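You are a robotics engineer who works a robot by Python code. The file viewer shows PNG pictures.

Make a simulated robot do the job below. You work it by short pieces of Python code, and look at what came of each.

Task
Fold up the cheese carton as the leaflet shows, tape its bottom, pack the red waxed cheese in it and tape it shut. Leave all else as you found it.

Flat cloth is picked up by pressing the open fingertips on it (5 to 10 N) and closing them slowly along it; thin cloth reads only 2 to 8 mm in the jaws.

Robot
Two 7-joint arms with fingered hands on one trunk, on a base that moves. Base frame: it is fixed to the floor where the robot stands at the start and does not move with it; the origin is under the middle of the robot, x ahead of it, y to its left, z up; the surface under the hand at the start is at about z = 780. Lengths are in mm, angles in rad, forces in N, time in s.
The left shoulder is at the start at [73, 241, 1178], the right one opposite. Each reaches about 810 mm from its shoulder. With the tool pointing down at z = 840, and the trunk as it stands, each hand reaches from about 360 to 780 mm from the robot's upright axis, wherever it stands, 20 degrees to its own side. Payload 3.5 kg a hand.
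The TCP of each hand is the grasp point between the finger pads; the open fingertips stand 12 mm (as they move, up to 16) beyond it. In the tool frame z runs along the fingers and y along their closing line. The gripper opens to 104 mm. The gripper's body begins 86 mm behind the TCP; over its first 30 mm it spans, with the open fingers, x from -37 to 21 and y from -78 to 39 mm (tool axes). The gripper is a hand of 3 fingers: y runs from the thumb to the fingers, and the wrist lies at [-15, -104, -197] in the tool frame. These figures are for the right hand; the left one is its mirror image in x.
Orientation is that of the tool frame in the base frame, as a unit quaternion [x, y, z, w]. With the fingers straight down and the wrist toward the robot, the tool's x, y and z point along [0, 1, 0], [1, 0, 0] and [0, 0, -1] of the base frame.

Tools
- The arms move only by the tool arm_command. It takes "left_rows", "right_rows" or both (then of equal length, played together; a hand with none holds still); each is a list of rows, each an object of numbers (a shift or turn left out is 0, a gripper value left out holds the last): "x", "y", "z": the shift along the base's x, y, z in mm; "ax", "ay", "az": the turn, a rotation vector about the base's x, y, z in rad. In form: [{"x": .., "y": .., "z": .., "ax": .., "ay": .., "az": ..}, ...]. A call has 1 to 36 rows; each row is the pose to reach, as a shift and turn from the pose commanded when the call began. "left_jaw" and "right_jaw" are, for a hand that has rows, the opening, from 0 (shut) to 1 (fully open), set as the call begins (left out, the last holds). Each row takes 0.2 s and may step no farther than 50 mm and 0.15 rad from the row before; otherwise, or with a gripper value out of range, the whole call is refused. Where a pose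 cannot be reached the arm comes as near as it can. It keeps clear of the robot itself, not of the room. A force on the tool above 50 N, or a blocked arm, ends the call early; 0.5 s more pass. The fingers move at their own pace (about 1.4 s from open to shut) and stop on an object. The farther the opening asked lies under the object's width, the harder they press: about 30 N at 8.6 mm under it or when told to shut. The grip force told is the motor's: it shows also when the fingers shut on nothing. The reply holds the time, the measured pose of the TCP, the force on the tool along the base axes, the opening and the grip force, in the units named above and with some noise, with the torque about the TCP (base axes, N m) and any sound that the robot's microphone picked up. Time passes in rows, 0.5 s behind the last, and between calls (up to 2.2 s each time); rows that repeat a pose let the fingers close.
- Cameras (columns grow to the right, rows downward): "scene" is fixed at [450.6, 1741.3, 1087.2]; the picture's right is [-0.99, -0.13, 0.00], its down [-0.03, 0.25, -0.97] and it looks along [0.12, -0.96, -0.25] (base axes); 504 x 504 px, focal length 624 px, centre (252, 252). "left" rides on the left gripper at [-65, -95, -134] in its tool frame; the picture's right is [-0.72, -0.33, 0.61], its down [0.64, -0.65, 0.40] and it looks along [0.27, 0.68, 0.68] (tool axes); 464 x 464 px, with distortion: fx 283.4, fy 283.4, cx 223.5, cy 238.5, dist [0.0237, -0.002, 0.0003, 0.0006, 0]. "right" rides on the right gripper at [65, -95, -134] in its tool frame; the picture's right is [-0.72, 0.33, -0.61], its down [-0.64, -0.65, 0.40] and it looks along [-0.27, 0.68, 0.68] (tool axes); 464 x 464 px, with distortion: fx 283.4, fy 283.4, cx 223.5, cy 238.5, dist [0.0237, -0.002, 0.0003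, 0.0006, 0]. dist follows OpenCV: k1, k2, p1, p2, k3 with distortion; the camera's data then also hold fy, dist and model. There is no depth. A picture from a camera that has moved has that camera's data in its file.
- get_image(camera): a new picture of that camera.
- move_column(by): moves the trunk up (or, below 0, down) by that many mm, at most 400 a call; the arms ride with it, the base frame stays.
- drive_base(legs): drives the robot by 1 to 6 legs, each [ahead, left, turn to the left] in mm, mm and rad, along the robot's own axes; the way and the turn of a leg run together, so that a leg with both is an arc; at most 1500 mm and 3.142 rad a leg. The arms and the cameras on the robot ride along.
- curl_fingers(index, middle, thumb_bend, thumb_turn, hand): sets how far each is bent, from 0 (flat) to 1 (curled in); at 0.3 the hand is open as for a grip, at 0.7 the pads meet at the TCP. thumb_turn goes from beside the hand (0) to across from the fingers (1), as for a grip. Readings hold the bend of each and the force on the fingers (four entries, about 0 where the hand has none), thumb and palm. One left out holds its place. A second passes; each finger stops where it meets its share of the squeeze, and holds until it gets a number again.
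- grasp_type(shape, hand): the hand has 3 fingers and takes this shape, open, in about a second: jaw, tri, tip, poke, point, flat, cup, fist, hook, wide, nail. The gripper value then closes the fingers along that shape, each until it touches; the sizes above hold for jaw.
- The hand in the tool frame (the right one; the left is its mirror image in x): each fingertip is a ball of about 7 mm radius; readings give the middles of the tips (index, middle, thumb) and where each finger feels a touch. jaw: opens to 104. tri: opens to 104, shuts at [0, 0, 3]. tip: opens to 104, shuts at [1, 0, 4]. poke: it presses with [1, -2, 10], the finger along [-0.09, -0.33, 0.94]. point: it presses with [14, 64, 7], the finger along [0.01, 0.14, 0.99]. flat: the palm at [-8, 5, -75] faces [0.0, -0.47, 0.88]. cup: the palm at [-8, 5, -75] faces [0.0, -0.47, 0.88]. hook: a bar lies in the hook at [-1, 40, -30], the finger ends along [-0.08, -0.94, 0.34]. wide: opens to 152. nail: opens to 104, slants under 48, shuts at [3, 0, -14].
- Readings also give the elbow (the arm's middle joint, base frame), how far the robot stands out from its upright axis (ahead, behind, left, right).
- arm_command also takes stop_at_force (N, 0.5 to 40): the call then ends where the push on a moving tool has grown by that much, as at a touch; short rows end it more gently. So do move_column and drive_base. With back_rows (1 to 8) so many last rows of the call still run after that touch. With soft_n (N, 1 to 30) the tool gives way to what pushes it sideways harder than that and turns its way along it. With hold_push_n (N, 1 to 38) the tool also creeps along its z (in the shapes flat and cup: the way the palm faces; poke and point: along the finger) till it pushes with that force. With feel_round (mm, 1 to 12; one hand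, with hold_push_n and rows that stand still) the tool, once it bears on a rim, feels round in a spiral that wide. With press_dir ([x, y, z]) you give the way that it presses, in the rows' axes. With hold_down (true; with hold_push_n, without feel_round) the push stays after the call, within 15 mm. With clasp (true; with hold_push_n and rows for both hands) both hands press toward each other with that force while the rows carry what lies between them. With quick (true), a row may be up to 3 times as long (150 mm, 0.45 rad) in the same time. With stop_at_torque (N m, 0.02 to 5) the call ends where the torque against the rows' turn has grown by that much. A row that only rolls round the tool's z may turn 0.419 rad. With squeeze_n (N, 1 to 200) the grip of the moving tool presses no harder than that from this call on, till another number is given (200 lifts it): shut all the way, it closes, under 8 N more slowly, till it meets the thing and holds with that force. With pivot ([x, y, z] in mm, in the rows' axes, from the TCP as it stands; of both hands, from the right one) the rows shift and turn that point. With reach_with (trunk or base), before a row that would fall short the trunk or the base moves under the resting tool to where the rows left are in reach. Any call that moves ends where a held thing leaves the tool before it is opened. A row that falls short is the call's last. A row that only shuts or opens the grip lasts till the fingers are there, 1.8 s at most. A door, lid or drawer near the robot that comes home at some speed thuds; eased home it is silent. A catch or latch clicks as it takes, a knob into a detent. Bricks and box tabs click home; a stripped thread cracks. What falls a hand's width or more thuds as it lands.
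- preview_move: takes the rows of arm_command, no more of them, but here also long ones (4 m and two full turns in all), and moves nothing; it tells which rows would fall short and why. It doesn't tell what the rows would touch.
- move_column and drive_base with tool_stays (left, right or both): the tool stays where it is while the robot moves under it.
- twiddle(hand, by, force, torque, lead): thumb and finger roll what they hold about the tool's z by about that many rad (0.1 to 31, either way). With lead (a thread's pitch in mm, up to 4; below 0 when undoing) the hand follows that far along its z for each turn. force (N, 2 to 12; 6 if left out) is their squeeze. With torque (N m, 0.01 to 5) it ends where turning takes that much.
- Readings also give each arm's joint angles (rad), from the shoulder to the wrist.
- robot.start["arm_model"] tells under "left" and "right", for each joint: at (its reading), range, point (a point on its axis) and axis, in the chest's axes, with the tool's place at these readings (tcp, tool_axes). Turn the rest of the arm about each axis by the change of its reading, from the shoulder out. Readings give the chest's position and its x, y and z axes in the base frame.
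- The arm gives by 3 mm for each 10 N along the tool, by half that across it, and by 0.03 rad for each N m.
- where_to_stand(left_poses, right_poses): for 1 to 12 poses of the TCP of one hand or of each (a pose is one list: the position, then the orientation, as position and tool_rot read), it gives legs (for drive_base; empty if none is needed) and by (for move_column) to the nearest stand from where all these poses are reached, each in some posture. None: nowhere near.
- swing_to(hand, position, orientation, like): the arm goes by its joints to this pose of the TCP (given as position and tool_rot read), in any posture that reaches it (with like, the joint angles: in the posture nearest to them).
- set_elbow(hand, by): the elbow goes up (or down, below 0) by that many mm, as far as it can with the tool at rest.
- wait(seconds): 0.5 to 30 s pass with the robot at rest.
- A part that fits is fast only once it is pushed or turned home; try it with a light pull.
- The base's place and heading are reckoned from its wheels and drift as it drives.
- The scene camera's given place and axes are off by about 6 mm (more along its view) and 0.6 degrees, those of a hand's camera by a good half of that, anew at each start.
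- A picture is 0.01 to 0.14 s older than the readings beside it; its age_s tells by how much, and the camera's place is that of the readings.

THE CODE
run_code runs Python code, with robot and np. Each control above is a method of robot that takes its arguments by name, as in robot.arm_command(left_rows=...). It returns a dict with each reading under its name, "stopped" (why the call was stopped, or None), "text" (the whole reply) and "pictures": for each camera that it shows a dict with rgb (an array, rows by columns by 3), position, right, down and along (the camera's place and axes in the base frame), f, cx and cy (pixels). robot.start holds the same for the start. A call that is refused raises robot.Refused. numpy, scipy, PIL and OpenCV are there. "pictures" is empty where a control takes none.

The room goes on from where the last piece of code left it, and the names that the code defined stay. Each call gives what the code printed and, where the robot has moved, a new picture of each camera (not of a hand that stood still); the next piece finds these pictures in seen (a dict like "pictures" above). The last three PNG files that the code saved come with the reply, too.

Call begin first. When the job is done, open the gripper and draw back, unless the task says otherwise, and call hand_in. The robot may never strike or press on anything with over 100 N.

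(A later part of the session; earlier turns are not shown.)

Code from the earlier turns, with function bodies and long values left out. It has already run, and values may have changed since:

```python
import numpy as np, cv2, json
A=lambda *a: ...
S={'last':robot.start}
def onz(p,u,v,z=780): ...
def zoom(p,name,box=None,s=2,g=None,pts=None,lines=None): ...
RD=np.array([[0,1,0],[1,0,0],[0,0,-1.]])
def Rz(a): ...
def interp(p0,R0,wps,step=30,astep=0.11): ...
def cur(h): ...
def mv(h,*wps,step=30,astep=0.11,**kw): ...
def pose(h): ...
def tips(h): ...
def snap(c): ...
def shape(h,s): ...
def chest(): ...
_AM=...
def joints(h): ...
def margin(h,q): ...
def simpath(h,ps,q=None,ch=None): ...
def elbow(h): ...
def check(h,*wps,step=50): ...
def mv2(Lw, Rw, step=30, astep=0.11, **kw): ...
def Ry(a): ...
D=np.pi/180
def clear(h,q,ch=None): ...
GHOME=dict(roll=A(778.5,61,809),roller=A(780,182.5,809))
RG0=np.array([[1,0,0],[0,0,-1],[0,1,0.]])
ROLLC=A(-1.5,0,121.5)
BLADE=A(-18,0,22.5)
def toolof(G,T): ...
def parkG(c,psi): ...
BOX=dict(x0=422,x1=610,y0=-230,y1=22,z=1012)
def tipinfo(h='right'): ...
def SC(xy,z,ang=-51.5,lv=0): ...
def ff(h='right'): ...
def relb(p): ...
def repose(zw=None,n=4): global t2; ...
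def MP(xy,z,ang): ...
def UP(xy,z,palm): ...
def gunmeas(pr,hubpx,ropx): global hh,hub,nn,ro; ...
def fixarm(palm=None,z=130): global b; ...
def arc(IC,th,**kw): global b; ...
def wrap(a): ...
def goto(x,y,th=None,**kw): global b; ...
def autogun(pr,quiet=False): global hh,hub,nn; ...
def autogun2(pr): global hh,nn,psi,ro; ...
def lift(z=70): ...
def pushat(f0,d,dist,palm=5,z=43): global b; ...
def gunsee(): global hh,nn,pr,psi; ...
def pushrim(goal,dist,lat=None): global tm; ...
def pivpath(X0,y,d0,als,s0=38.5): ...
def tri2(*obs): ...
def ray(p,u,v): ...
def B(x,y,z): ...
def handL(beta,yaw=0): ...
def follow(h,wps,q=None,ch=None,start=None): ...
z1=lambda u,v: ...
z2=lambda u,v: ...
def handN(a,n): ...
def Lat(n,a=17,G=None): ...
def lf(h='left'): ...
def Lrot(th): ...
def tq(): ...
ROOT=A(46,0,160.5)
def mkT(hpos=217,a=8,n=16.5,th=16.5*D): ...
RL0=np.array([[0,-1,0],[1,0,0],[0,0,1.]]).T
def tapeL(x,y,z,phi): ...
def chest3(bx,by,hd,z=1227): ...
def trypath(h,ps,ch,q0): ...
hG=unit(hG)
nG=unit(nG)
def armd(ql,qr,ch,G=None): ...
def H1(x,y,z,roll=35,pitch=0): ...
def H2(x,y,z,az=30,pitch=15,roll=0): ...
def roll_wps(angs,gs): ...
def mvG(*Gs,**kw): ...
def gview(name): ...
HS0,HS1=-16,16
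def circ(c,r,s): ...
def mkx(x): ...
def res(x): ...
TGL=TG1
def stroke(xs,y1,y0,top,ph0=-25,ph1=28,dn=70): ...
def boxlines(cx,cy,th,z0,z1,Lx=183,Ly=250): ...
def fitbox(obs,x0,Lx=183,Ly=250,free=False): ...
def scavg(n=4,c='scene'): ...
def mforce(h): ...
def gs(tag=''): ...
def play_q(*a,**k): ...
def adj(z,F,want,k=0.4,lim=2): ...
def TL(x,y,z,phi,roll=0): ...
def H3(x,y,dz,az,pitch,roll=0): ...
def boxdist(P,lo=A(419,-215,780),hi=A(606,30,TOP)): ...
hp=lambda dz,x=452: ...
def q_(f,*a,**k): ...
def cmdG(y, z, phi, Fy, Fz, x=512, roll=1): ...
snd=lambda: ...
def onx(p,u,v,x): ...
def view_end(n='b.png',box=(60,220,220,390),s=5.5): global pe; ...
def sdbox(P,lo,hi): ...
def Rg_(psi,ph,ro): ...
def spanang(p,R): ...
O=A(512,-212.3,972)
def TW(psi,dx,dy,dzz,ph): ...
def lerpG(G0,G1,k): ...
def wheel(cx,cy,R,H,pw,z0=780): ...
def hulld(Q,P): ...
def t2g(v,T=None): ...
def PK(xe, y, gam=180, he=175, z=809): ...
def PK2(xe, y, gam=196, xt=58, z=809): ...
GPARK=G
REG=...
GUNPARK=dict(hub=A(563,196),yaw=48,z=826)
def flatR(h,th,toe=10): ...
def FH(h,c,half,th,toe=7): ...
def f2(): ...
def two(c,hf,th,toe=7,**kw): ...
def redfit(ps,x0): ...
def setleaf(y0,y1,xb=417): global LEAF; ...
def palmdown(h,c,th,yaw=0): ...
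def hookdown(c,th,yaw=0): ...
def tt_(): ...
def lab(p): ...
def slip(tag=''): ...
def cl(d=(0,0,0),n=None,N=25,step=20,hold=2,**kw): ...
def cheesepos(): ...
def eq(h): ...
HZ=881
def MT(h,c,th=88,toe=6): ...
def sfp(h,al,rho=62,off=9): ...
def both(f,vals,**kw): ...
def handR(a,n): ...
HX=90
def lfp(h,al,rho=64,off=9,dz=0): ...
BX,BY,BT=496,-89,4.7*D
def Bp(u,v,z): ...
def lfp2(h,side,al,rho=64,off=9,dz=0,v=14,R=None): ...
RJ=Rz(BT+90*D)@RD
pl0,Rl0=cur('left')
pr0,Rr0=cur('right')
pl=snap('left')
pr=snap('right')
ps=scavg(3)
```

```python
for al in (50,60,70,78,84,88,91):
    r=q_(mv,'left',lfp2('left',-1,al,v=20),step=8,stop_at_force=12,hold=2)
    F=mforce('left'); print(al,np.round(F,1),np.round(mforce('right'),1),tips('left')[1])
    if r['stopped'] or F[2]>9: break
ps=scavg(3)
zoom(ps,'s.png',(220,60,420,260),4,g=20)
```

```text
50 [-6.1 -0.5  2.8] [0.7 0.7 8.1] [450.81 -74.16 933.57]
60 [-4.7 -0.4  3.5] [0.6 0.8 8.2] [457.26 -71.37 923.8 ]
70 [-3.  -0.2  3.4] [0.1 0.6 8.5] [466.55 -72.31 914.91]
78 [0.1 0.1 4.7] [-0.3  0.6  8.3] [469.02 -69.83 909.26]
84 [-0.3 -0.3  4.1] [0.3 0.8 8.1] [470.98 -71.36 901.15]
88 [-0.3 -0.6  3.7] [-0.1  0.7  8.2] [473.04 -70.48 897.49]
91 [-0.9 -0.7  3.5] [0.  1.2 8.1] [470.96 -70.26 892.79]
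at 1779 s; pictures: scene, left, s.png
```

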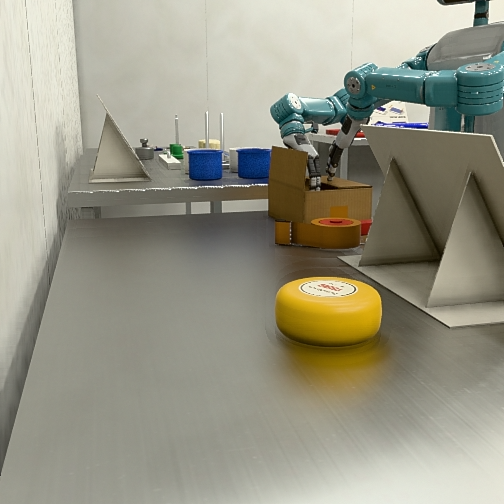

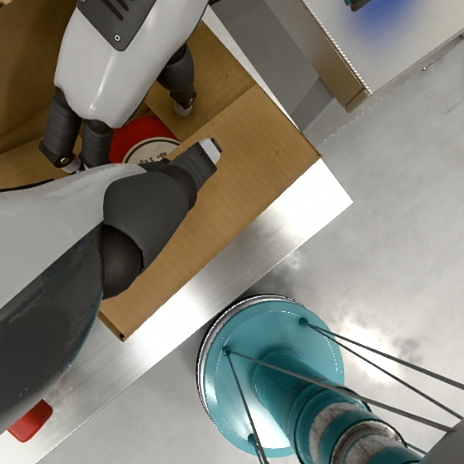

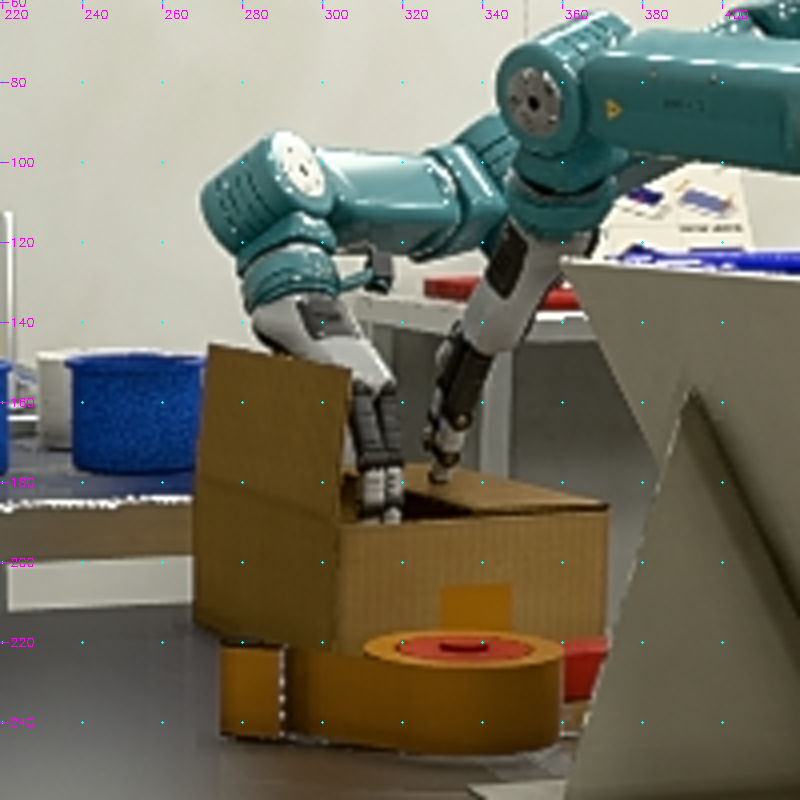

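```python
for dz in (-2,-4,-6,-8):
    r=q_(mv,'left',lfp2('left',-1,90,v=20,dz=dz),step=3,stop_at_force=8,hold=2)
    F=mforce('left'); print(dz,np.round(F,1),tips('left')[1],S['last']['left_finger forces'])
    if r['stopped'] or F[2]>8: break
def rfp(al,rho=64,off=9,dz=0):
    a=al*D
    return Bp(HX-rho*np.sin(a)+off*np.cos(a)+6,-10,HZ+2+rho*np.cos(a)+off*np.sin(a)+4+dz),RJ
check('right',(Bp(34,0,1000),RJ),rfp(-18,dz=55),rfp(-18),rfp(30),rfp(90))
```

```text
-2 [-0.8 -0.6  3.8] [471.93 -69.46 892.3 ] [0.0, 3.3, 0.1, 0.1, 0.0, 0.1]
-4 [-0.9 -0.   4.7] [472.73 -71.42 890.46] [0.1, 4.7, 0.0, 0.1, 0.1, 0.0]
-6 [-2.7  1.6  7.4] [473.83 -70.53 889.96] [0.1, 7.8, 0.0, 0.0, 0.0, 0.1]
-8 [-3.6  2.2 10. ] [473.03 -71.24 890.92] [0.0, 9.8, 0.0, 0.0, 0.0, 0.0]
right maxerr 50.2 0.017 margin 0.32 clear leaf/table [299 148 -47] q [ 1.33  0.16 -1.2   0.96  1.64 -1.24 -1.04] elbow [ 323.11 -359.96 1098.39]
    right hand would fall short: row 2, 3, 4 (row 2: the arm is stretched; short by 39.0 mm and 0.0 rad; another posture of the arm reaches the last pose; with reach_with the robot looks for a place from which the rows are in reach)
at 1783 s; pictures: scene, left
```

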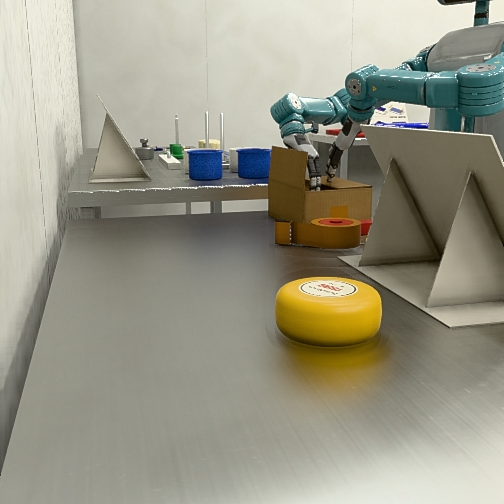

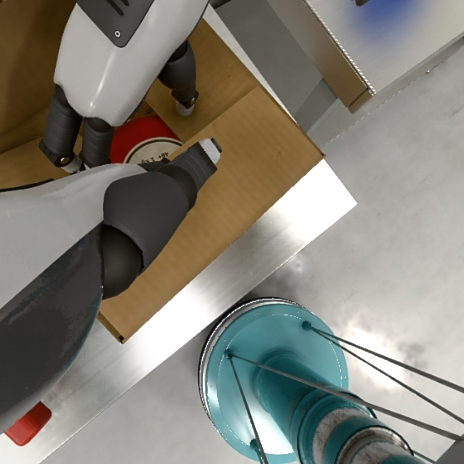

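```python
def rfp(al,R,rho=64,off=12,dz=0,v=-20):
    a=al*D
    return Bp(HX-rho*np.sin(a)+off*np.cos(a)+6,v,HZ+2+rho*np.cos(a)+9*np.sin(a)+4+dz),R
for yaw,t in ((90,10),(80,5),(70,0),(70,5),(75,8),(60,0)):
    R=Ry(-t*D)@Rz(BT+yaw*D)@RD
    o=simpath('right',interp(*cur('right'),[(Bp(34,0,1000),RJ),rfp(-6,R,dz=55),rfp(-6,R),rfp(30,R),rfp(60,R),rfp(90,R)],50,.2))
    print(yaw,t,round(max(x[1] for x in o),1),round(min(x[0][3] for x in o),2),[armd(joints('left'),x[0],chest())[0] for x in o])
print(_AM['right']['rg'])
```

```text
90 10 0.0 0.42 [13, 18, 20, 60, 95, 88, 81, 47, 24, 17]
80 5 0.0 0.45 [13, 18, 20, 66, 101, 94, 88, 53, 30, 22]
70 0 0.0 0.48 [13, 18, 20, 69, 107, 100, 94, 59, 35, 27]
70 5 0.0 0.75 [13, 18, 20, 67, 101, 94, 88, 53, 30, 22]
75 8 0.0 0.77 [13, 18, 20, 65, 97, 90, 84, 50, 26, 19]
60 0 0.0 0.75 [13, 18, 20, 57, 81, 98, 97, 94, 59, 35, 27]
[[-1.15  2.97]
 [-0.4   2.57]
 [-2.57  2.57]
 [ 0.03  2.51]
 [-2.86  2.86]
 [-2.01  2.01]
 [-3.    3.  ]]
at 1783 s; pictures: none, as the robot has not moved
```

```python
RF=Ry(-5*D)@Rz(BT+70*D)@RD
q_(mv,'right',(Bp(34,0,905),RJ),step=8,stop_at_force=10)
print(np.round(mforce('left'),1))
q_(mv,'right',(Bp(36,-5,1000),RJ),step=15)
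q_(mv,'right',rfp(-11,RF,dz=55),jaw=0.15,hold=4)
print(tips('right'))
r=q_(mv,'right',rfp(-11,RF),stop_at_force=4,hold=2)
print(tips('right'),np.round(mforce('right'),1),np.round(mforce('left'),1))
ps=scavg(3)
zoom(ps,'s.png',(220,60,420,260),4,g=20)
```

```text
[-1.9  1.2 11.4]
[[ 617.52  -84.54  998.77]
 [ 633.05  -88.61 1000.05]
 [ 613.94 -114.91 1000.14]]
[[ 618.38  -84.55  942.77]
 [ 634.46  -87.74  944.09]
 [ 615.52 -114.18  944.1 ]] [ 0.1 -0.1 -0. ] [-2.8  0.4 10.2]
at 1793 s; pictures: scene, right, s.png
```

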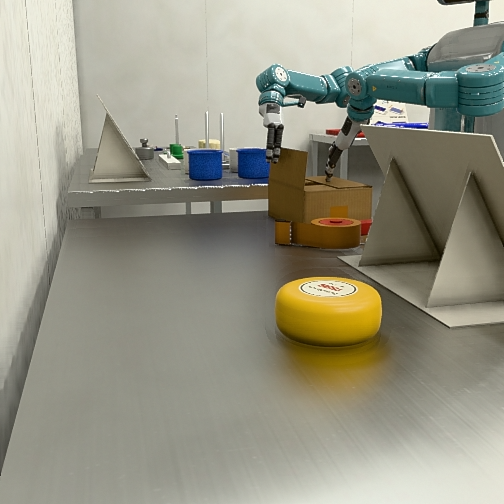

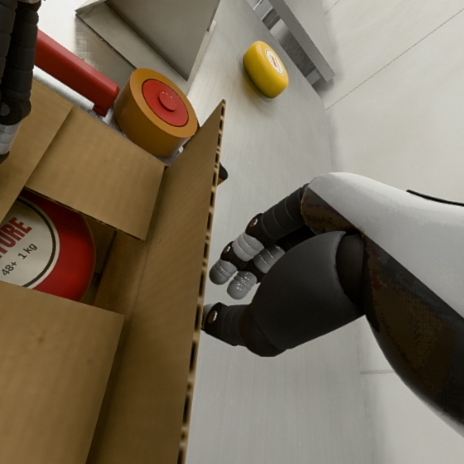

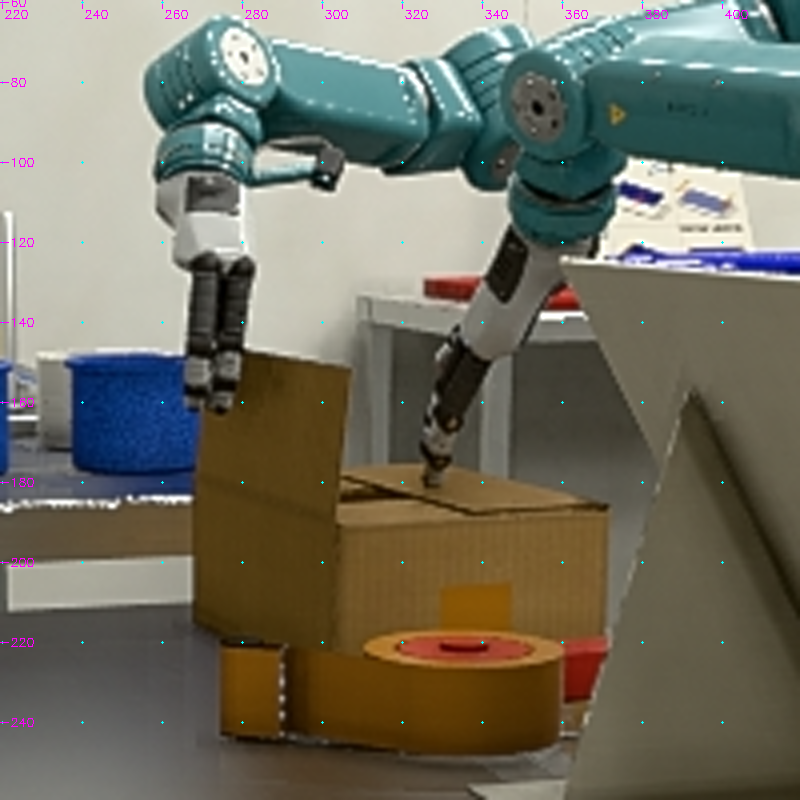

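```python
for al in (5,15,25,35,45,55,65,75,82,87,90):
    r=q_(mv,'right',rfp(al,RF),step=8,stop_at_force=12,hold=2)
    F=mforce('right'); print(al,np.round(F,1),np.round(mforce('left'),1),tips('right')[0],tips('left')[1])
    if r['stopped'] or np.linalg.norm(F)>11: break
ps=scavg(3); pl=snap('left')
zoom(ps,'s.png',(220,60,420,260),4,g=20)
```

```text
5 [ 1.8  0.1 -0.3] [-2.   0.9 11.4] [599.73 -85.23 946.67] [475.79 -70.84 891.89]
15 [ 3.   0.6 -0.7] [-2.6  0.6 11.7] [587.98 -85.92 944.35] [475.63 -69.48 892.01]
25 [6.  1.2 0.3] [-1.7  0.9 12.3] [578.67 -86.99 943.88] [476.47 -70.2  892.63]
35 [7.6 0.6 1.1] [-1.4  0.8 11.2] [569.76 -88.56 940.9 ] [476.66 -70.27 892.53]
45 [5.2 0.4 3.2] [-1.7  0.5 11.6] [557.95 -89.11 934.7 ] [476.66 -70.27 892.63]
55 [4.8 0.4 3.5] [-1.2  0.5 11.1] [549.3 -90.  928.8] [475.37 -70.34 893.22]
65 [4.2 0.  3.8] [-2.5  0.5 10.8] [543.03 -89.27 919.31] [474.5  -71.03 891.38]
75 [ 3.1 -0.3  3.8] [-2.1  0.1 10.1] [535.29 -90.03 909.39] [476.66 -69.57 892.04]
82 [2.2 0.2 3.8] [-2.3  0.5 11.7] [533.52 -91.04 902.69] [476.   -70.89 892.8 ]
87 [1.9 0.6 3.8] [-2.1  0.6 11.2] [530.16 -91.14 897.16] [475.01 -70.37 891.06]
90 [1.2 0.7 3.9] [-1.9  0.4 11.1] [530.48 -89.76 893.76] [474.77 -70.29 892.15]
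at 1807 s; pictures: scene, right, s.png
```

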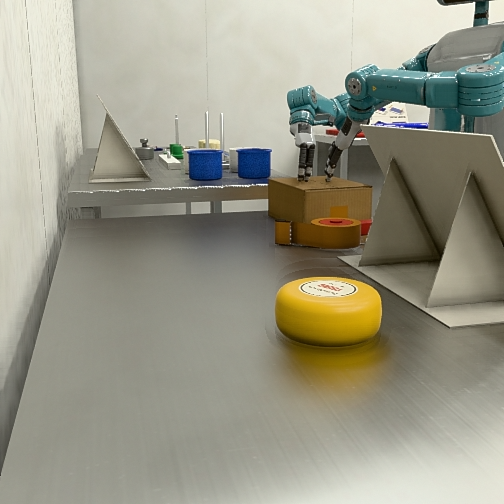

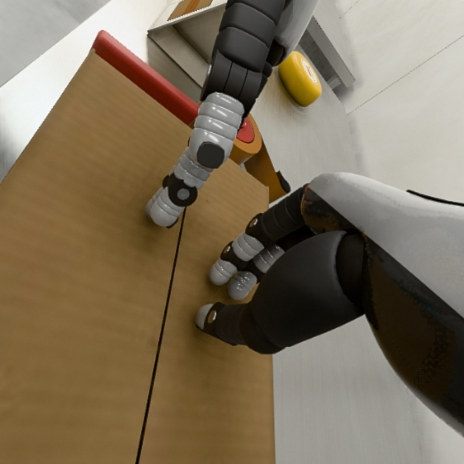

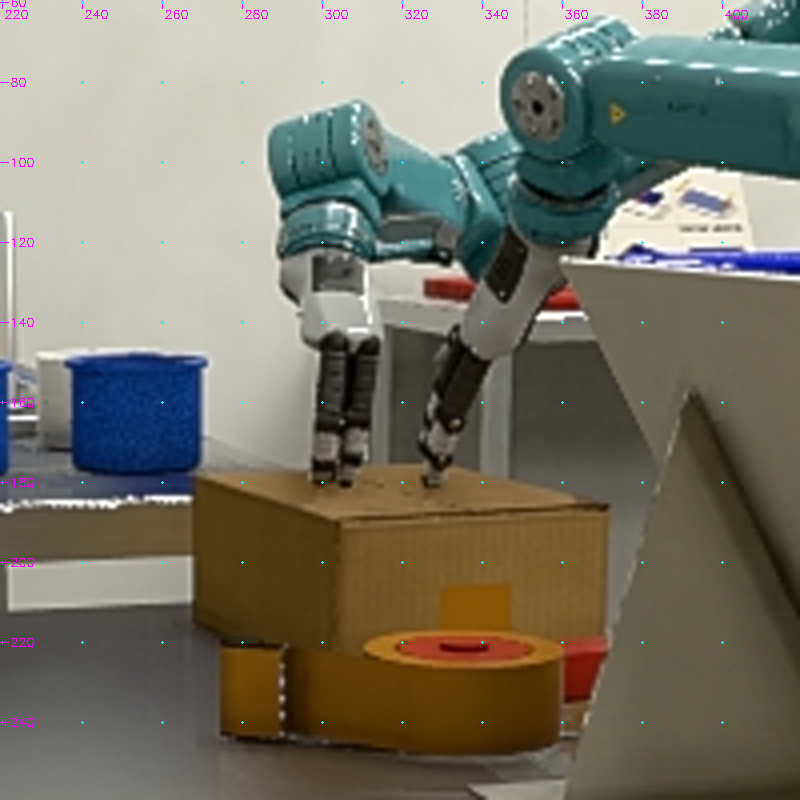

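```python
for dz in (-2,-4,-6,-8):
    r=q_(mv,'right',rfp(90,RF,dz=dz),step=3,stop_at_force=8,hold=2)
    F=mforce('right'); print(dz,np.round(F,1),tips('right')[:,2])
    if r['stopped'] or F[2]>8: break
pr=snap('right'); pl=snap('left'); ps=scavg(4); CLOSED=dict(pr=pr,pl=pl,ps=ps)
print(RL0,TGL,GPARK,GUNPARK,GHOME,O)
print({k:(v if k not in('picL','picR') else '..') for k,v in REG.items()})
```

```text
-2 [1.6 0.  6.3] [893.63 894.62 894.78]
-4 [ 0.5 -0.9  9.8] [893.53 894.52 894.99]
[[ 0.  1.  0.]
 [-1.  0.  0.]
 [ 0.  0.  1.]] (array([134.18,  23.23, 199.88]), array([[-0.17, -0.41,  0.9 ],
       [-0.04,  0.91,  0.41],
       [-0.98,  0.03, -0.17]])) (array([526.18, 167.03, 809.  ]), array([[-0.22,  0.  , -0.98],
       [-0.98,  0.  ,  0.22],
       [ 0.  ,  1.  ,  0.  ]])) {'hub': array([563., 196.]), 'yaw': 48, 'z': 826} {'roll': array([778.5,  61. , 809. ]), 'roller': array([780. , 182.5, 809. ])} [ 512.  -212.3  972. ]
{'left': (array([298.84,  79.68, 837.73]), array([[ 1.  ,  0.05, -0.03],
       [-0.05,  0.4 , -0.91],
       [-0.04,  0.91,  0.41]])), 'leftm': (array([298.72,  80.85, 838.1 ]), array([[ 1.  ,  0.03, -0.04],
       [-0.05,  0.4 , -0.91],
       [-0.02,  0.92,  0.4 ]])), 'right': (array([408., 200., 822.]), array([[-0.87,  0.5 ,  0.  ],
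       [ 0.5 ,  0.87,  0.  ],
       [ 0.  ,  0.  , -1.  ]])), 'ql': array([ 0.8 ,  0.06, -0.6 ,  0.9 , -0.14,  1.62,  1.11]), 'qr': array([ 1.76, -0.02, -1.35,  1.1 ,  1.32, -1.06,  0.06]), 'base': array([-216.11,   77.23,   -0.  ]), 'chest': (array([-103.04,   77.34, 1028.5 ]), array([[ 0.95,  0.  ,  0.31],
       [-0.  ,  1.  , -0.  ],
       [-0.31,  0.  ,  0.95]])), 'picL': '..', 'picR': '..', 'open': (array([299.49,  80.34, 837.2 ]), array([[ 1.  ,  0.05, -0.03],
       [-0.04,  0.4 , -0.91],
       [-0.04,  0.91,  0.41]])), 'out': [(array([296.63,  87.37, 837.73]), array([[ 1.  ,  0.05, -0.03],
       [-0.05,  0.4 , -0.91],
       [-0.04,  0.91,  0.41]])), (array([270.39,  88.13, 837.73]), array([[ 1.  ,  0.05, -0.03],
       [-0.05,  0.4 , -0.91],
       [-0.04,  0.91,  0.41]])), (array([238.98, 124.86, 837.73]), array([[ 1.  ,  0.05, -0.03],
       [-0.05,  0.4 , -0.91],
       [-0.04,  0.91,  0.41]])), (array([175.04, 148.05, 837.73]), array([[ 1.  ,  0.05, -0.03],
       [-0.05,  0.4 , -0.91],
       [-0.04,  0.91,  0.41]]))]}
at 1809 s; pictures: scene
```

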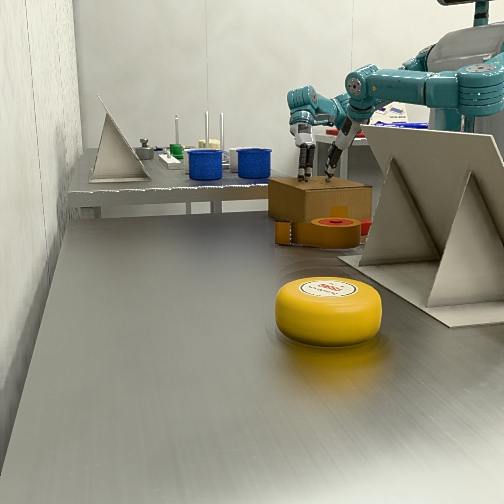

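```python
q_(mv2,[lfp2('left',-1,a,v=20) for a in(88,80,70,62)]+[lfp2('left',-1,62,v=20,dz=20)],[rfp(a,RF) for a in(88,80,70,62)]+[rfp(62,RF,dz=20)],step=6)
print(np.round(mforce('left'),1),np.round(mforce('right'),1))
q_(mv2,[lfp2('left',-1,62,v=40,dz=100)],[rfp(62,RF,dz=100,v=-40)])
ps=scavg(4); pl=snap('left'); pr=snap('right')
zoom(ps,'s.png',(250,130,390,270),6,g=10)
print(ROLLC,ROOT,hG,nG,BLADE,HS0,HS1,RG0)
```

```text
[ 0.8 -0.3  0.3] [-0.4 -0.2 -0.8]
[ -1.5   0.  121.5] [ 46.    0.  160.5] [0.48 0.   0.88] [ 0.88  0.   -0.48] [-18.    0.   22.5] -16 16 [[ 1.  0.  0.]
 [ 0.  0. -1.]
 [ 0.  1.  0.]]
at 1813 s; pictures: scene, right, left, s.png
```

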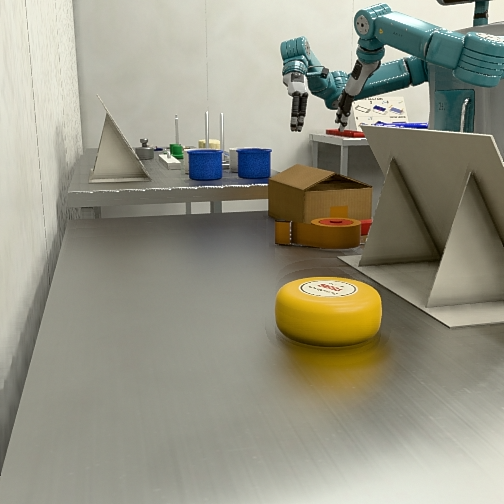

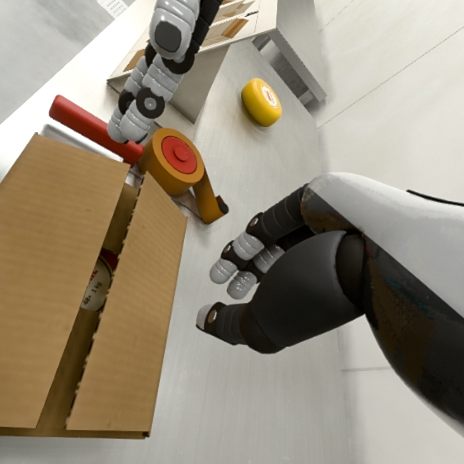

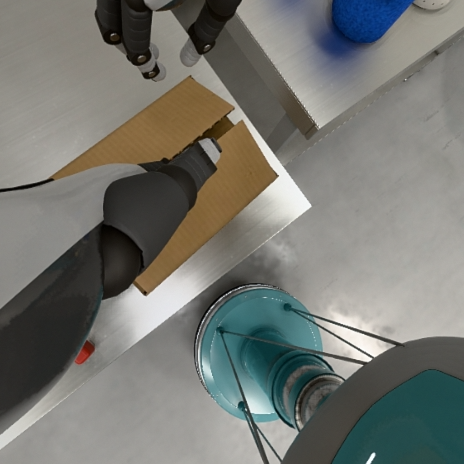

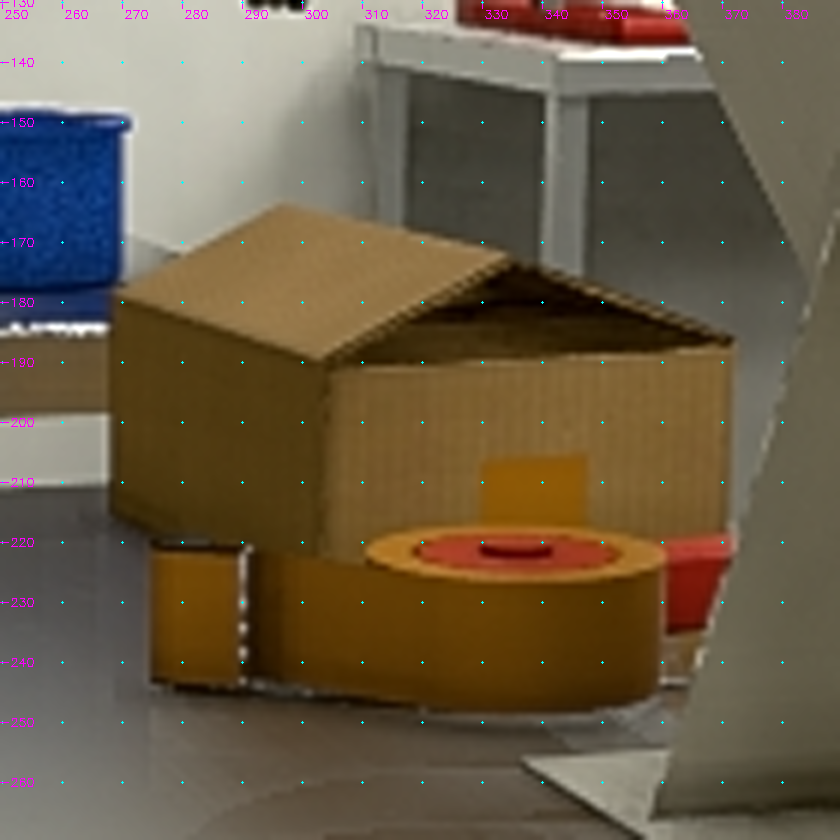

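```python
p0=pl
print('pot',onz(p0,368,8,851),onz(p0,331,15,851),onz(p0,403,15,851),onz(p0,372,42,851),'corner',onz(p0,316,128,851))
TOP=885.
def tapeseq(cx,cy):
    yl,yr=cy+121,cy-121
    L=[TL(cx,yl+50,TOP+40,-25,1),TL(cx,yl+50,TOP-57,-25,1),TL(cx,yl-5,TOP-57,-25,1),TL(cx,yl,TOP+10,-25,1),TL(cx,cy+50,TOP+5,-20,1),TL(cx,cy-20,TOP+5,-15,1),TL(cx,cy-60,TOP+5,5,1),TL(cx,yr,TOP+5,28,1),TL(cx,yr,TOP-60,30,1),TL(cx,yr-25,TOP-80,18,1),(A(cx+30,yr-25,TOP-80),Rg_(-30,18,1)),(A(cx+30,yr-60,TOP+20),Rg_(-15,18,1))]
    return L
def rightseq(cx,cy):
    yr=cy-121
    return [H1(cx,yr+30,TOP+60,40,10),H1(cx,yr+30,TOP+7,40,10)],[H3(cx-54,cy,60,25,10),H3(cx-54,cy,0,25,10)]
cx,cy=490,0
for bx,by,hd,cz in [(-592,-297,15,1224),(-592,-297,15,1180),(-610,-297,15,1140),(-630,-297,15,1140),(-610,-297,15,1160),(-640,-297,15,1100)]:
    ch=chest3(cx+bx,cy+by,hd*D,cz); Ls=tapeseq(cx,cy)
    ps_=[toolof(G,TGL) for G in Ls]
    o=trypath('left',ps_,ch,A(0.8,0.3,-0.6,1.2,0,0.5,0))
    R1,R3=rightseq(cx,cy)
    o1=trypath('right',R1,ch,A(1.3,0.5,-1,1.5,1.5,-1,0)); o3=trypath('right',R3,ch,A(0.5,0.3,-0.3,1.5,1.0,0,0))
    print(bx,by,hd,cz,'L err',round(max(x[1] for x in o)),'marg',np.round([margin('left',x[0]) for x in o],2),'clear',np.min([clear('left',x[0],ch) for x in o],0))
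    print('    R1',[(round(x[1]),round(margin('right',x[0]),2),clear('right',x[0],ch)[1]) for x in o1],'R3',[(round(x[1]),round(margin('right',x[0]),2),clear('right',x[0],ch)[1]) for x in o3])
    print('    d1',[armd(x[0],o1[1][0],ch,G) for x,G in zip(o[:7],Ls)],'d3',[armd(x[0],o3[1][0],ch,G) for x,G in zip(o[4:],Ls[4:])])
    print('    q',o[2][0],o[8][0],o1[1][0],o3[1][0])
```

```text
pot [ 557.58 -562.26  851.  ] [ 582.65 -491.42  851.  ] [ 512.56 -614.8   851.  ] [ 505.21 -526.6   851.  ] corner [ 443.94 -338.02  851.  ]
-592 -297 15 1224 L err 0 marg [0.15 0.15 0.4  0.36 0.76 0.98 0.59 0.3  0.27 0.3  0.53 0.4 ] clear [ 61 151 -27]
    R1 [(0, 0.52, 177), (0, 0.5, 124)] R3 [(20, 0.03, 83), (45, 0.03, 47)]
    d1 [(282, 266), (262, 264), (211, 209), (228, 219), (148, 140), (75, 64), (7, -4)] d3 [(125, 108), (92, 68), (88, 60), (64, 75), (22, 77), (24, 77), (18, 109), (116, 129)]
    q [ 1.39  0.64 -1.78  0.84  0.77  0.75  2.6 ] [ 0.89 -0.13 -1.06  1.11 -0.05 -0.54  1.66] [ 0.84  0.09 -0.96  1.33 -0.05 -0.89  1.67] [ 0.79 -0.37 -1.57  0.36  1.6   1.22 -0.64]
-592 -297 15 1180 L err 0 marg [0.14 0.26 0.45 0.36 0.8  0.94 0.66 0.36 0.33 0.35 0.61 0.42] clear [ 61 151 -27]
    R1 [(0, 0.55, 177), (0, 0.54, 124)] R3 [(0, 0.03, 56), (21, 0.03, 25)]
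    d1 [(282, 266), (262, 264), (211, 209), (228, 219), (148, 140), (75, 64), (7, -4)] d3 [(132, 91), (105, 55), (104, 53), (81, 76), (34, 83), (33, 84), (44, 109), (121, 136)]
    q [ 1.55  0.76 -1.83  1.08  0.85  0.64  2.55] [ 1.   -0.07 -1.12  1.29  0.02 -0.7   1.72] [ 0.91  0.14 -0.98  1.49  0.01 -1.05  1.67] [ 0.85 -0.37 -1.57  0.44  1.63  1.26 -0.72]
-610 -297 15 1140 L err 0 marg [0.07 0.23 0.42 0.3  0.76 0.92 0.68 0.36 0.35 0.36 0.61 0.41] clear [ 61 151 -27]
    R1 [(0, 0.58, 164), (0, 0.58, 124)] R3 [(0, 0.14, 56), (4, 0.03, 11)]
    d1 [(282, 266), (262, 264), (211, 209), (228, 219), (148, 140), (75, 64), (7, -4)] d3 [(137, 80), (113, 50), (114, 53), (96, 83), (45, 91), (41, 93), (62, 114), (131, 144)]
    q [ 1.7   0.79 -1.88  1.15  0.88  0.58  2.58] [ 1.15 -0.06 -1.17  1.34  0.11 -0.78  1.76] [ 1.05  0.17 -1.    1.56  0.11 -1.14  1.68] [ 0.94 -0.37 -1.57  0.5   1.68  1.26 -0.78]
-630 -297 15 1140 L err 0 marg [0.03 0.15 0.35 0.24 0.66 0.95 0.66 0.34 0.31 0.33 0.53 0.4 ] clear [ 61 151 -27]
    R1 [(0, 0.57, 177), (0, 0.57, 124)] R3 [(0, 0.12, 56), (9, 0.03, 15)]
    d1 [(282, 266), (262, 264), (211, 209), (228, 219), (148, 140), (75, 64), (7, -4)] d3 [(136, 83), (111, 51), (115, 53), (96, 81), (46, 90), (42, 91), (57, 113), (146, 142)]
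    q [ 1.7   0.7  -1.9   1.01  0.85  0.62  2.65] [ 1.2  -0.09 -1.18  1.22  0.15 -0.71  1.76] [ 1.08  0.17 -1.    1.48  0.14 -1.08  1.66] [ 0.98 -0.37 -1.57  0.45  1.7   1.23 -0.74]
-610 -297 15 1160 L err 0 marg [0.08 0.21 0.41 0.31 0.74 0.95 0.66 0.35 0.33 0.34 0.57 0.41] clear [ 61 151 -27]
    R1 [(0, 0.56, 177), (0, 0.56, 124)] R3 [(0, 0.08, 56), (14, 0.03, 19)]
    d1 [(282, 266), (262, 264), (211, 209), (228, 219), (148, 140), (75, 64), (7, -4)] d3 [(134, 87), (108, 53), (110, 53), (89, 79), (40, 87), (37, 88), (51, 111), (132, 139)]
    q [ 1.62  0.74 -1.86  1.06  0.85  0.62  2.59] [ 1.1  -0.08 -1.15  1.27  0.08 -0.71  1.74] [ 1.    0.15 -0.99  1.49  0.07 -1.07  1.67] [ 0.91 -0.37 -1.57  0.45  1.66  1.25 -0.73]
-640 -297 15 1100 L err 0 marg [0.03 0.15 0.34 0.19 0.62 0.96 0.68 0.35 0.33 0.34 0.61 0.39] clear [ 61 151 -27]
    R1 [(0, 0.6, 160), (0, 0.61, 124)] R3 [(0, 0.19, 56), (0, 0.11, -4)]
    d1 [(282, 266), (262, 264), (211, 209), (228, 219), (148, 140), (75, 64), (7, -4)] d3 [(138, 77), (115, 49), (117, 53), (113, 85), (70, 91), (61, 95), (58, 116), (140, 147)]
    q [ 1.86  0.74 -1.96  1.12  0.89  0.56  2.66] [ 1.34 -0.07 -1.22  1.29  0.23 -0.8   1.79] [ 1.21  0.21 -1.03  1.56  0.23 -1.17  1.69] [ 0.93 -0.29 -1.24  0.72  1.43  1.1  -0.93]
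at 1813 s; pictures: none, as the robot has not moved
```

```python
def Wb(T,c=None,th=None):
    c=A(BX,BY,0) if c is None else c; th=BT if th is None else th
    return c+Rz(th)@T[0],Rz(th)@T[1]
Ls=[Wb(G) for G in tapeseq(0,0)]; ps_=[toolof(G,TGL) for G in Ls]
res=[]
import itertools
for bx,by,hd,cz in itertools.product((-580,-610),(-240,-297),(10,20),(1100,1140)):
    c=Bp(bx,by,0); ch=chest3(c[0],c[1],hd*D+BT,cz)
    o=trypath('left',ps_,ch,A(0.8,0.3,-0.6,1.2,0,0.5,0))
    mL=min(margin('left',x[0]) for x in o[1:])
    for az,pi_,dy in ((25,10,0),(25,18,0),(35,15,0),(35,15,-30),(15,15,-20)):
        o3=trypath('right',[Wb(H3(-54,dy,60,az,pi_)),Wb(H3(-54,dy,0,az,pi_))],ch,A(0.5,0.3,-0.3,1.5,1.0,0,0))
        d=np.min([armd(x[0],o3[1][0],ch,G) for x,G in zip(o[5:],Ls[5:])],0)
        res.append((bx,by,hd,cz,az,pi_,dy,round(max(x[1] for x in o)),round(mL,2),round(o3[1][1]),round(margin('right',o3[1][0]),2),clear('right',o3[1][0],ch)[1],d[0],d[1]))
for r_ in sorted([r for r in res if r[7]==0 and r[9]==0],key=lambda r:-min(r[8],r[10],r[12]/200))[:20]: print(r_)
```

```text
(-580, -297, 20, 1140, 35, 15, 0, 0, 0.26, 0, 0.31, -1, np.int64(55), np.int64(45))
(-580, -297, 20, 1100, 25, 10, 0, 0, 0.26, 0, 0.25, -4, np.int64(48), np.int64(49))
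(-610, -240, 10, 1140, 35, 15, 0, 0, 0.29, 0, 0.29, -1, np.int64(46), np.int64(45))
(-580, -297, 20, 1140, 25, 18, 0, 0, 0.26, 0, 0.24, 17, np.int64(44), np.int64(50))
(-580, -297, 20, 1140, 35, 15, -30, 0, 0.26, 0, 0.37, -1, np.int64(41), np.int64(44))
(-610, -240, 10, 1140, 25, 18, 0, 0, 0.29, 0, 0.23, 17, np.int64(41), np.int64(50))
(-580, -297, 20, 1100, 35, 15, 0, 0, 0.26, 0, 0.36, -1, np.int64(40), np.int64(45))
(-610, -240, 10, 1100, 25, 10, 0, 0, 0.32, 0, 0.24, -4, np.int64(40), np.int64(49))
(-610, -297, 10, 1140, 35, 15, -30, 0, 0.28, 0, 0.2, -1, np.int64(41), np.int64(44))
(-610, -240, 10, 1140, 35, 15, -30, 0, 0.29, 0, 0.36, -1, np.int64(39), np.int64(44))
(-580, -240, 10, 1140, 35, 15, 0, 0, 0.32, 0, 0.3, -1, np.int64(38), np.int64(45))
(-580, -297, 20, 1100, 35, 15, -30, 0, 0.26, 0, 0.38, -1, np.int64(37), np.int64(44))
(-580, -240, 10, 1140, 25, 10, 0, 0, 0.32, 0, 0.18, -4, np.int64(44), np.int64(49))
(-580, -297, 10, 1140, 35, 15, -30, 0, 0.34, 0, 0.23, -1, np.int64(36), np.int64(44))
(-610, -297, 20, 1100, 25, 10, 0, 0, 0.18, 0, 0.25, -4, np.int64(58), np.int64(49))
(-610, -297, 20, 1100, 25, 18, 0, 0, 0.18, 0, 0.29, 17, np.int64(41), np.int64(50))
(-610, -297, 20, 1100, 35, 15, 0, 0, 0.18, 0, 0.36, -1, np.int64(49), np.int64(45))
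(-610, -297, 20, 1100, 35, 15, -30, 0, 0.18, 0, 0.37, -1, np.int64(41), np.int64(44))
(-610, -297, 20, 1100, 15, 15, -20, 0, 0.18, 0, 0.23, 19, np.int64(47), np.int64(55))
(-580, -240, 10, 1140, 35, 15, -30, 0, 0.32, 0, 0.36, -1, np.int64(34), np.int64(44))
at 1813 s; pictures: none, as the robot has not moved
```

```python
pl0,Rl0=cur('left')
q_(mv,'left',(pl0+A(-90,140,40),Rl0))
goto(35,-93)
R0_=Rz(88*D)@RD
W1=(A(BX+92+35,BY+5,985),R0_); W2=(A(BX+92+35,BY+5,858),R0_); W3=(A(470+92+13,BY+5,858),R0_)
check('right',W1,W2,W3)
```

```text
left p [ 338.14  103.47 1124.4 ] F [-0.38  0.68 -0.4 ] M [-0.01  0.01  0.03] w 0.0 gf 0.0 ff [0.0, 0.0, 0.1, 0.1, 0.1, 0.0]  
right p [ 603.13 -124.97 1023.9 ] F [-0.02  0.22  0.1 ] M [-0.   -0.03  0.  ] w 14.2 gf 0.0 ff [0.0, 0.1, 0.0, 0.0, 0.1, 0.0]  
   stops so far : 3, the hardest at 52 N
base [ 36.76 -90.12  -0.03]
right maxerr 0.0 0.0 margin 0.36 clear leaf/table [303 110 -48] q [ 1.2   0.17 -1.15  1.06  1.47 -1.15 -0.88] elbow [ 367.55 -363.28 1064.36]
    every row is in reach
at 1816 s; pictures: scene, right, left
```

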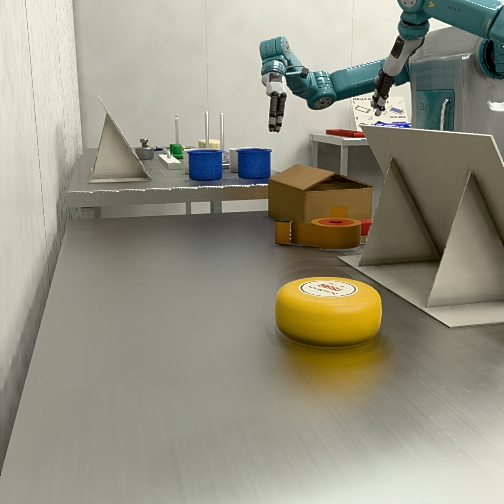

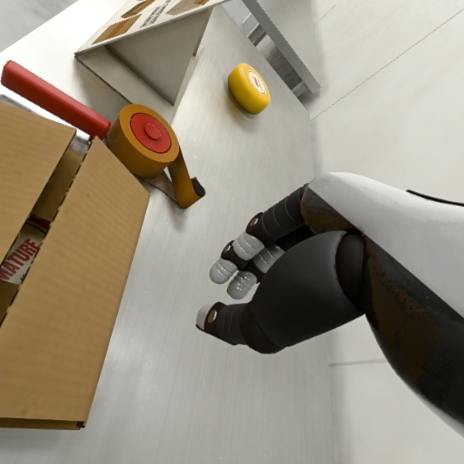

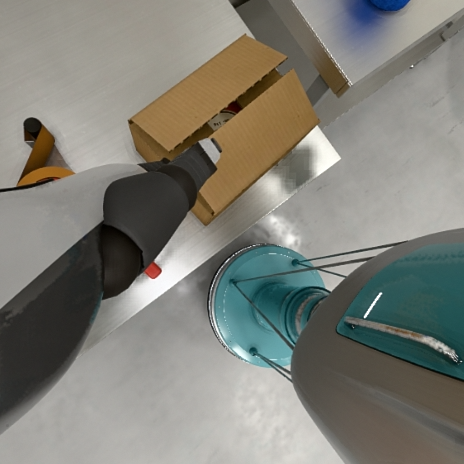

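```python
q_(mv,'right',W1,jaw=1.0,hold=3)
r=q_(mv,'right',(W2[0]+A(0,0,4),R0_),stop_at_force=4)
print(tips('right'))
for x in (608,600,592,584,576):
    r=q_(mv,'right',(A(x,BY+5,862),R0_),step=4,stop_at_force=10,hold=1)
    print(x,np.round(mforce('right'),1),S['last']['right_finger forces'])
    if r['stopped']: break
print(tips('right'))
pl=snap('left'); ps=scavg(3)
zoom(pl,'l.png',(90,10,370,290),3,g=20,lines=boxlines(470,-89,0,780,885,184,242))
```

```text
[[ 620.7   -24.86  859.61]
 [ 637.13  -24.25  859.52]
 [ 622.47 -140.9   860.38]]
608 [0.3 0.7 0.5] [0.0, 0.0, 0.0, 0.0, 1.1, 0.1]
600 [ 3.5  0.7 -0.7] [0.0, 0.0, 0.0, 0.0, 3.7, 0.0]
592 [ 2.5 -1.3  0.4] [0.0, 0.1, 0.1, 0.0, 2.7, 0.0]
584 [ 4.5 -1.6  0.5] [1.3, 0.0, 0.1, 0.0, 2.3, 0.0]
576 [ 4.3 -0.1  0.6] [1.8, 0.0, 0.1, 0.0, 2.2, 0.1]
[[ 572.74  -22.7   859.86]
 [ 590.4   -24.05  859.84]
 [ 575.92 -141.3   860.55]]
at 1829 s; pictures: scene, right, l.png
```

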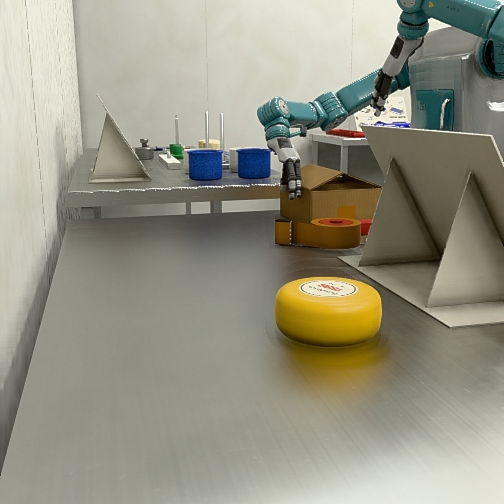

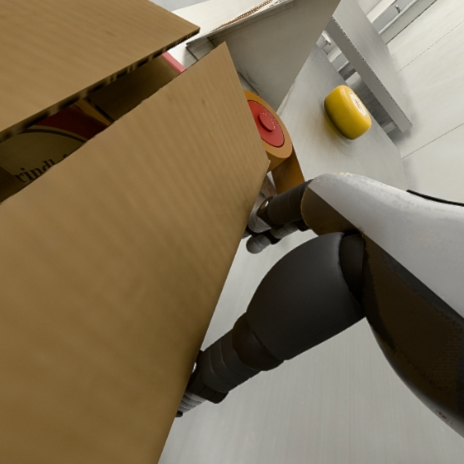

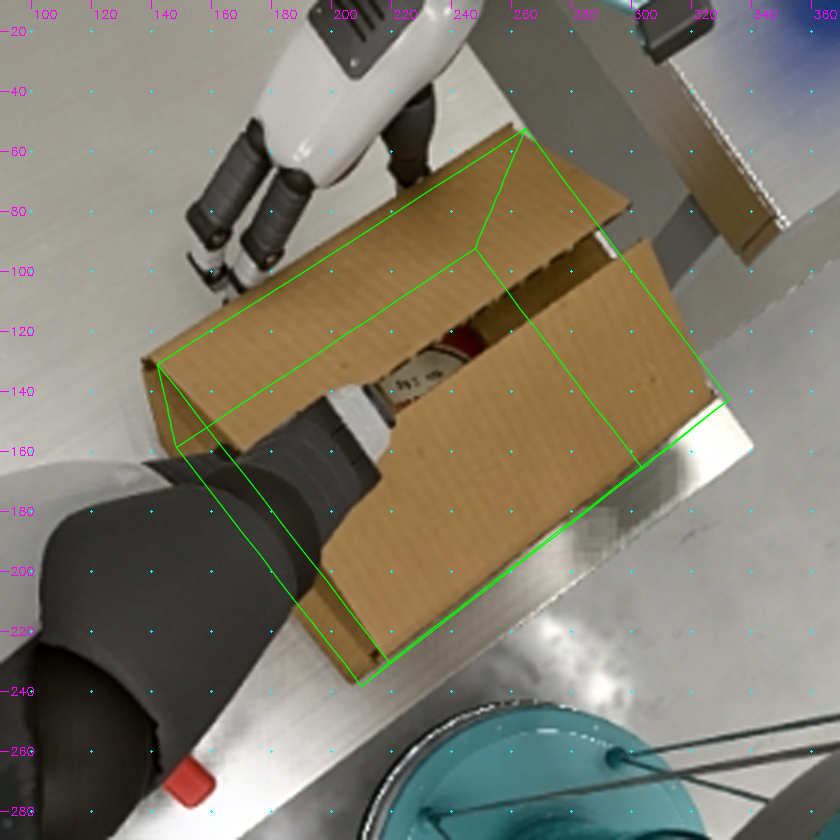

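```python
q_(mv,'right',(A(605,BY+5,864),R0_),(A(605,BY+5,1010),R0_))
pl=snap('left')
zoom(pl,'l.png',(90,10,370,290),3,g=20,lines=boxlines(475,-84,0,780,885,184,242))
BX,BY,BT=475,-84,0.
BOX.update(x0=383,x1=567,y0=-205,y1=37,z=925)
q_(mv,'right',(A(500,-120,1010),Rz(48*D)@RD))
print(pose('left'),joints('left'),elbow('left'))
for bx,by in((-70,220),(-82,322),(-50,180)):
    ch=chest3(bx,by,0,1203)
    o=trypath('right',[(A(563,196,960),Rz(48*D)@RD),(A(563,196,824),Rz(48*D)@RD),(A(470,200,824),Rz(60*D)@RD)],ch,joints('right'))
    print(bx,by,[(round(x[1]),round(margin('right',x[0]),2),round(x[0][3],2),clear('right',x[0],ch)) for x in o],'left',clear('left',joints('left'),ch),[armd(joints('left'),x[0],ch)[0] for x in o])
```

```text
(array([ 338.03,  102.65, 1123.6 ]), array([[-0.07,  0.7 , -0.71],
       [ 0.88, -0.28, -0.37],
       [-0.46, -0.65, -0.6 ]])) [ 1.51  1.2  -0.95  2.17  2.15 -1.62  1.13] [ 249.96  420.29 1188.3 ]
-70 220 [(0, 0.63, np.float64(1.09), (46, 212, 148)), (0, 0.53, np.float64(0.83), (47, 76, 56)), (0, 0.77, np.float64(1.37), (30, 76, 45))] left (243, 999, 445) [260, 315, 301]
-82 322 [(0, 0.83, np.float64(1.11), (46, 212, 148)), (0, 0.72, np.float64(0.86), (47, 76, 59)), (0, 0.97, np.float64(1.39), (30, 76, 48))] left (253, 999, 536) [354, 361, 361]
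-50 180 [(0, 0.58, np.float64(1.15), (46, 212, 148)), (0, 0.5, np.float64(0.9), (47, 76, 53)), (0, 0.7, np.float64(1.4), (30, 76, 44))] left (225, 403, 408) [217, 279, 262]
at 1832 s; pictures: scene, right, l.png
```

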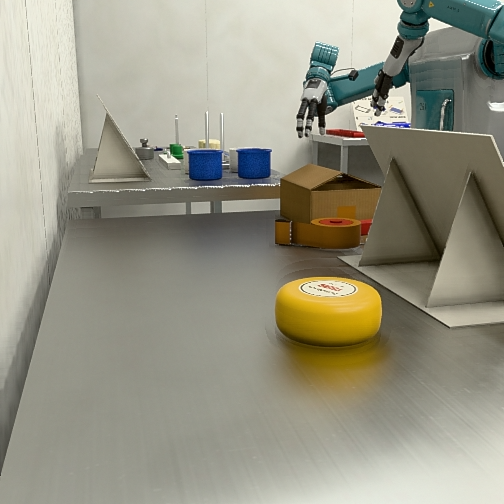

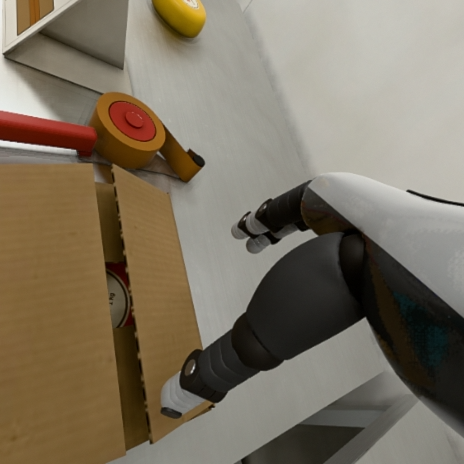

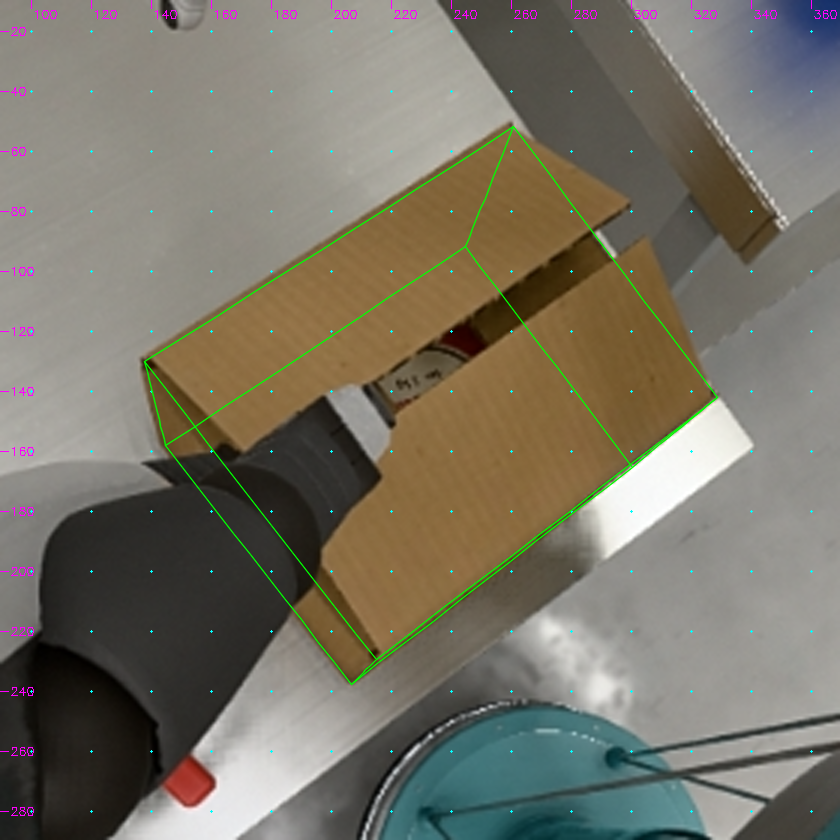

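```python
BX,BY=476,-83
goto(-70,220,0)
q_(mv,'right',(A(450,150,1010),Rz(48*D)@RD))
shape('right','wide')
q_(mv,'right',(A(545,150,975),Rz(48*D)@RD),jaw=1.0)
pr=snap('right'); ps=scavg(3)
Gp=parkG([563,196],(184+54)*D)
print(np.arctan2(*(Gp[1]@hG)[1::-1])/D, np.arctan2(*(GPARK[1]@hG)[1::-1])/D,GPARK[0]+GPARK[1]@ROLLC)
zoom(pr,'r.png',None,2,g=40)
```

```text
left p [ 225.25  418.02 1123.9 ] F [-0.1   0.57  0.  ] M [-0.02 -0.   -0.01] w 0.0 gf 0.0 ff [0.0, 0.0, 0.1, 0.0, 0.0, 0.0]  
right p [ 394.24  199.12 1010.3 ] F [ 0.04  0.09 -0.7 ] M [-0.   -0.03 -0.01] w 104.2 gf 0.1 ff [0.0, 0.0, 0.0, 0.0, 0.0, 0.0]  
   stops so far : 3, the hardest at 52 N
base [-71.86 217.5    0.01]
right p [ 450.11  152.74 1010.1 ] F [0.23 0.87 0.6 ] M [ 0.01 -0.    0.01] w 151.7 gf 0.0 ff [0.0, 0.1, 0.0, 0.0, 0.0, 0.0]  
   stops so far : 3, the hardest at 52 N
[[5.7, 81.7, -14.0], [-11.3, 81.0, -11.8], [0.4, -83.0, -13.6]]
176.69278770312133 -163.9072122968787 [407.94 195.   809.  ]
at 1838 s; pictures: scene, right, left, r.png
```

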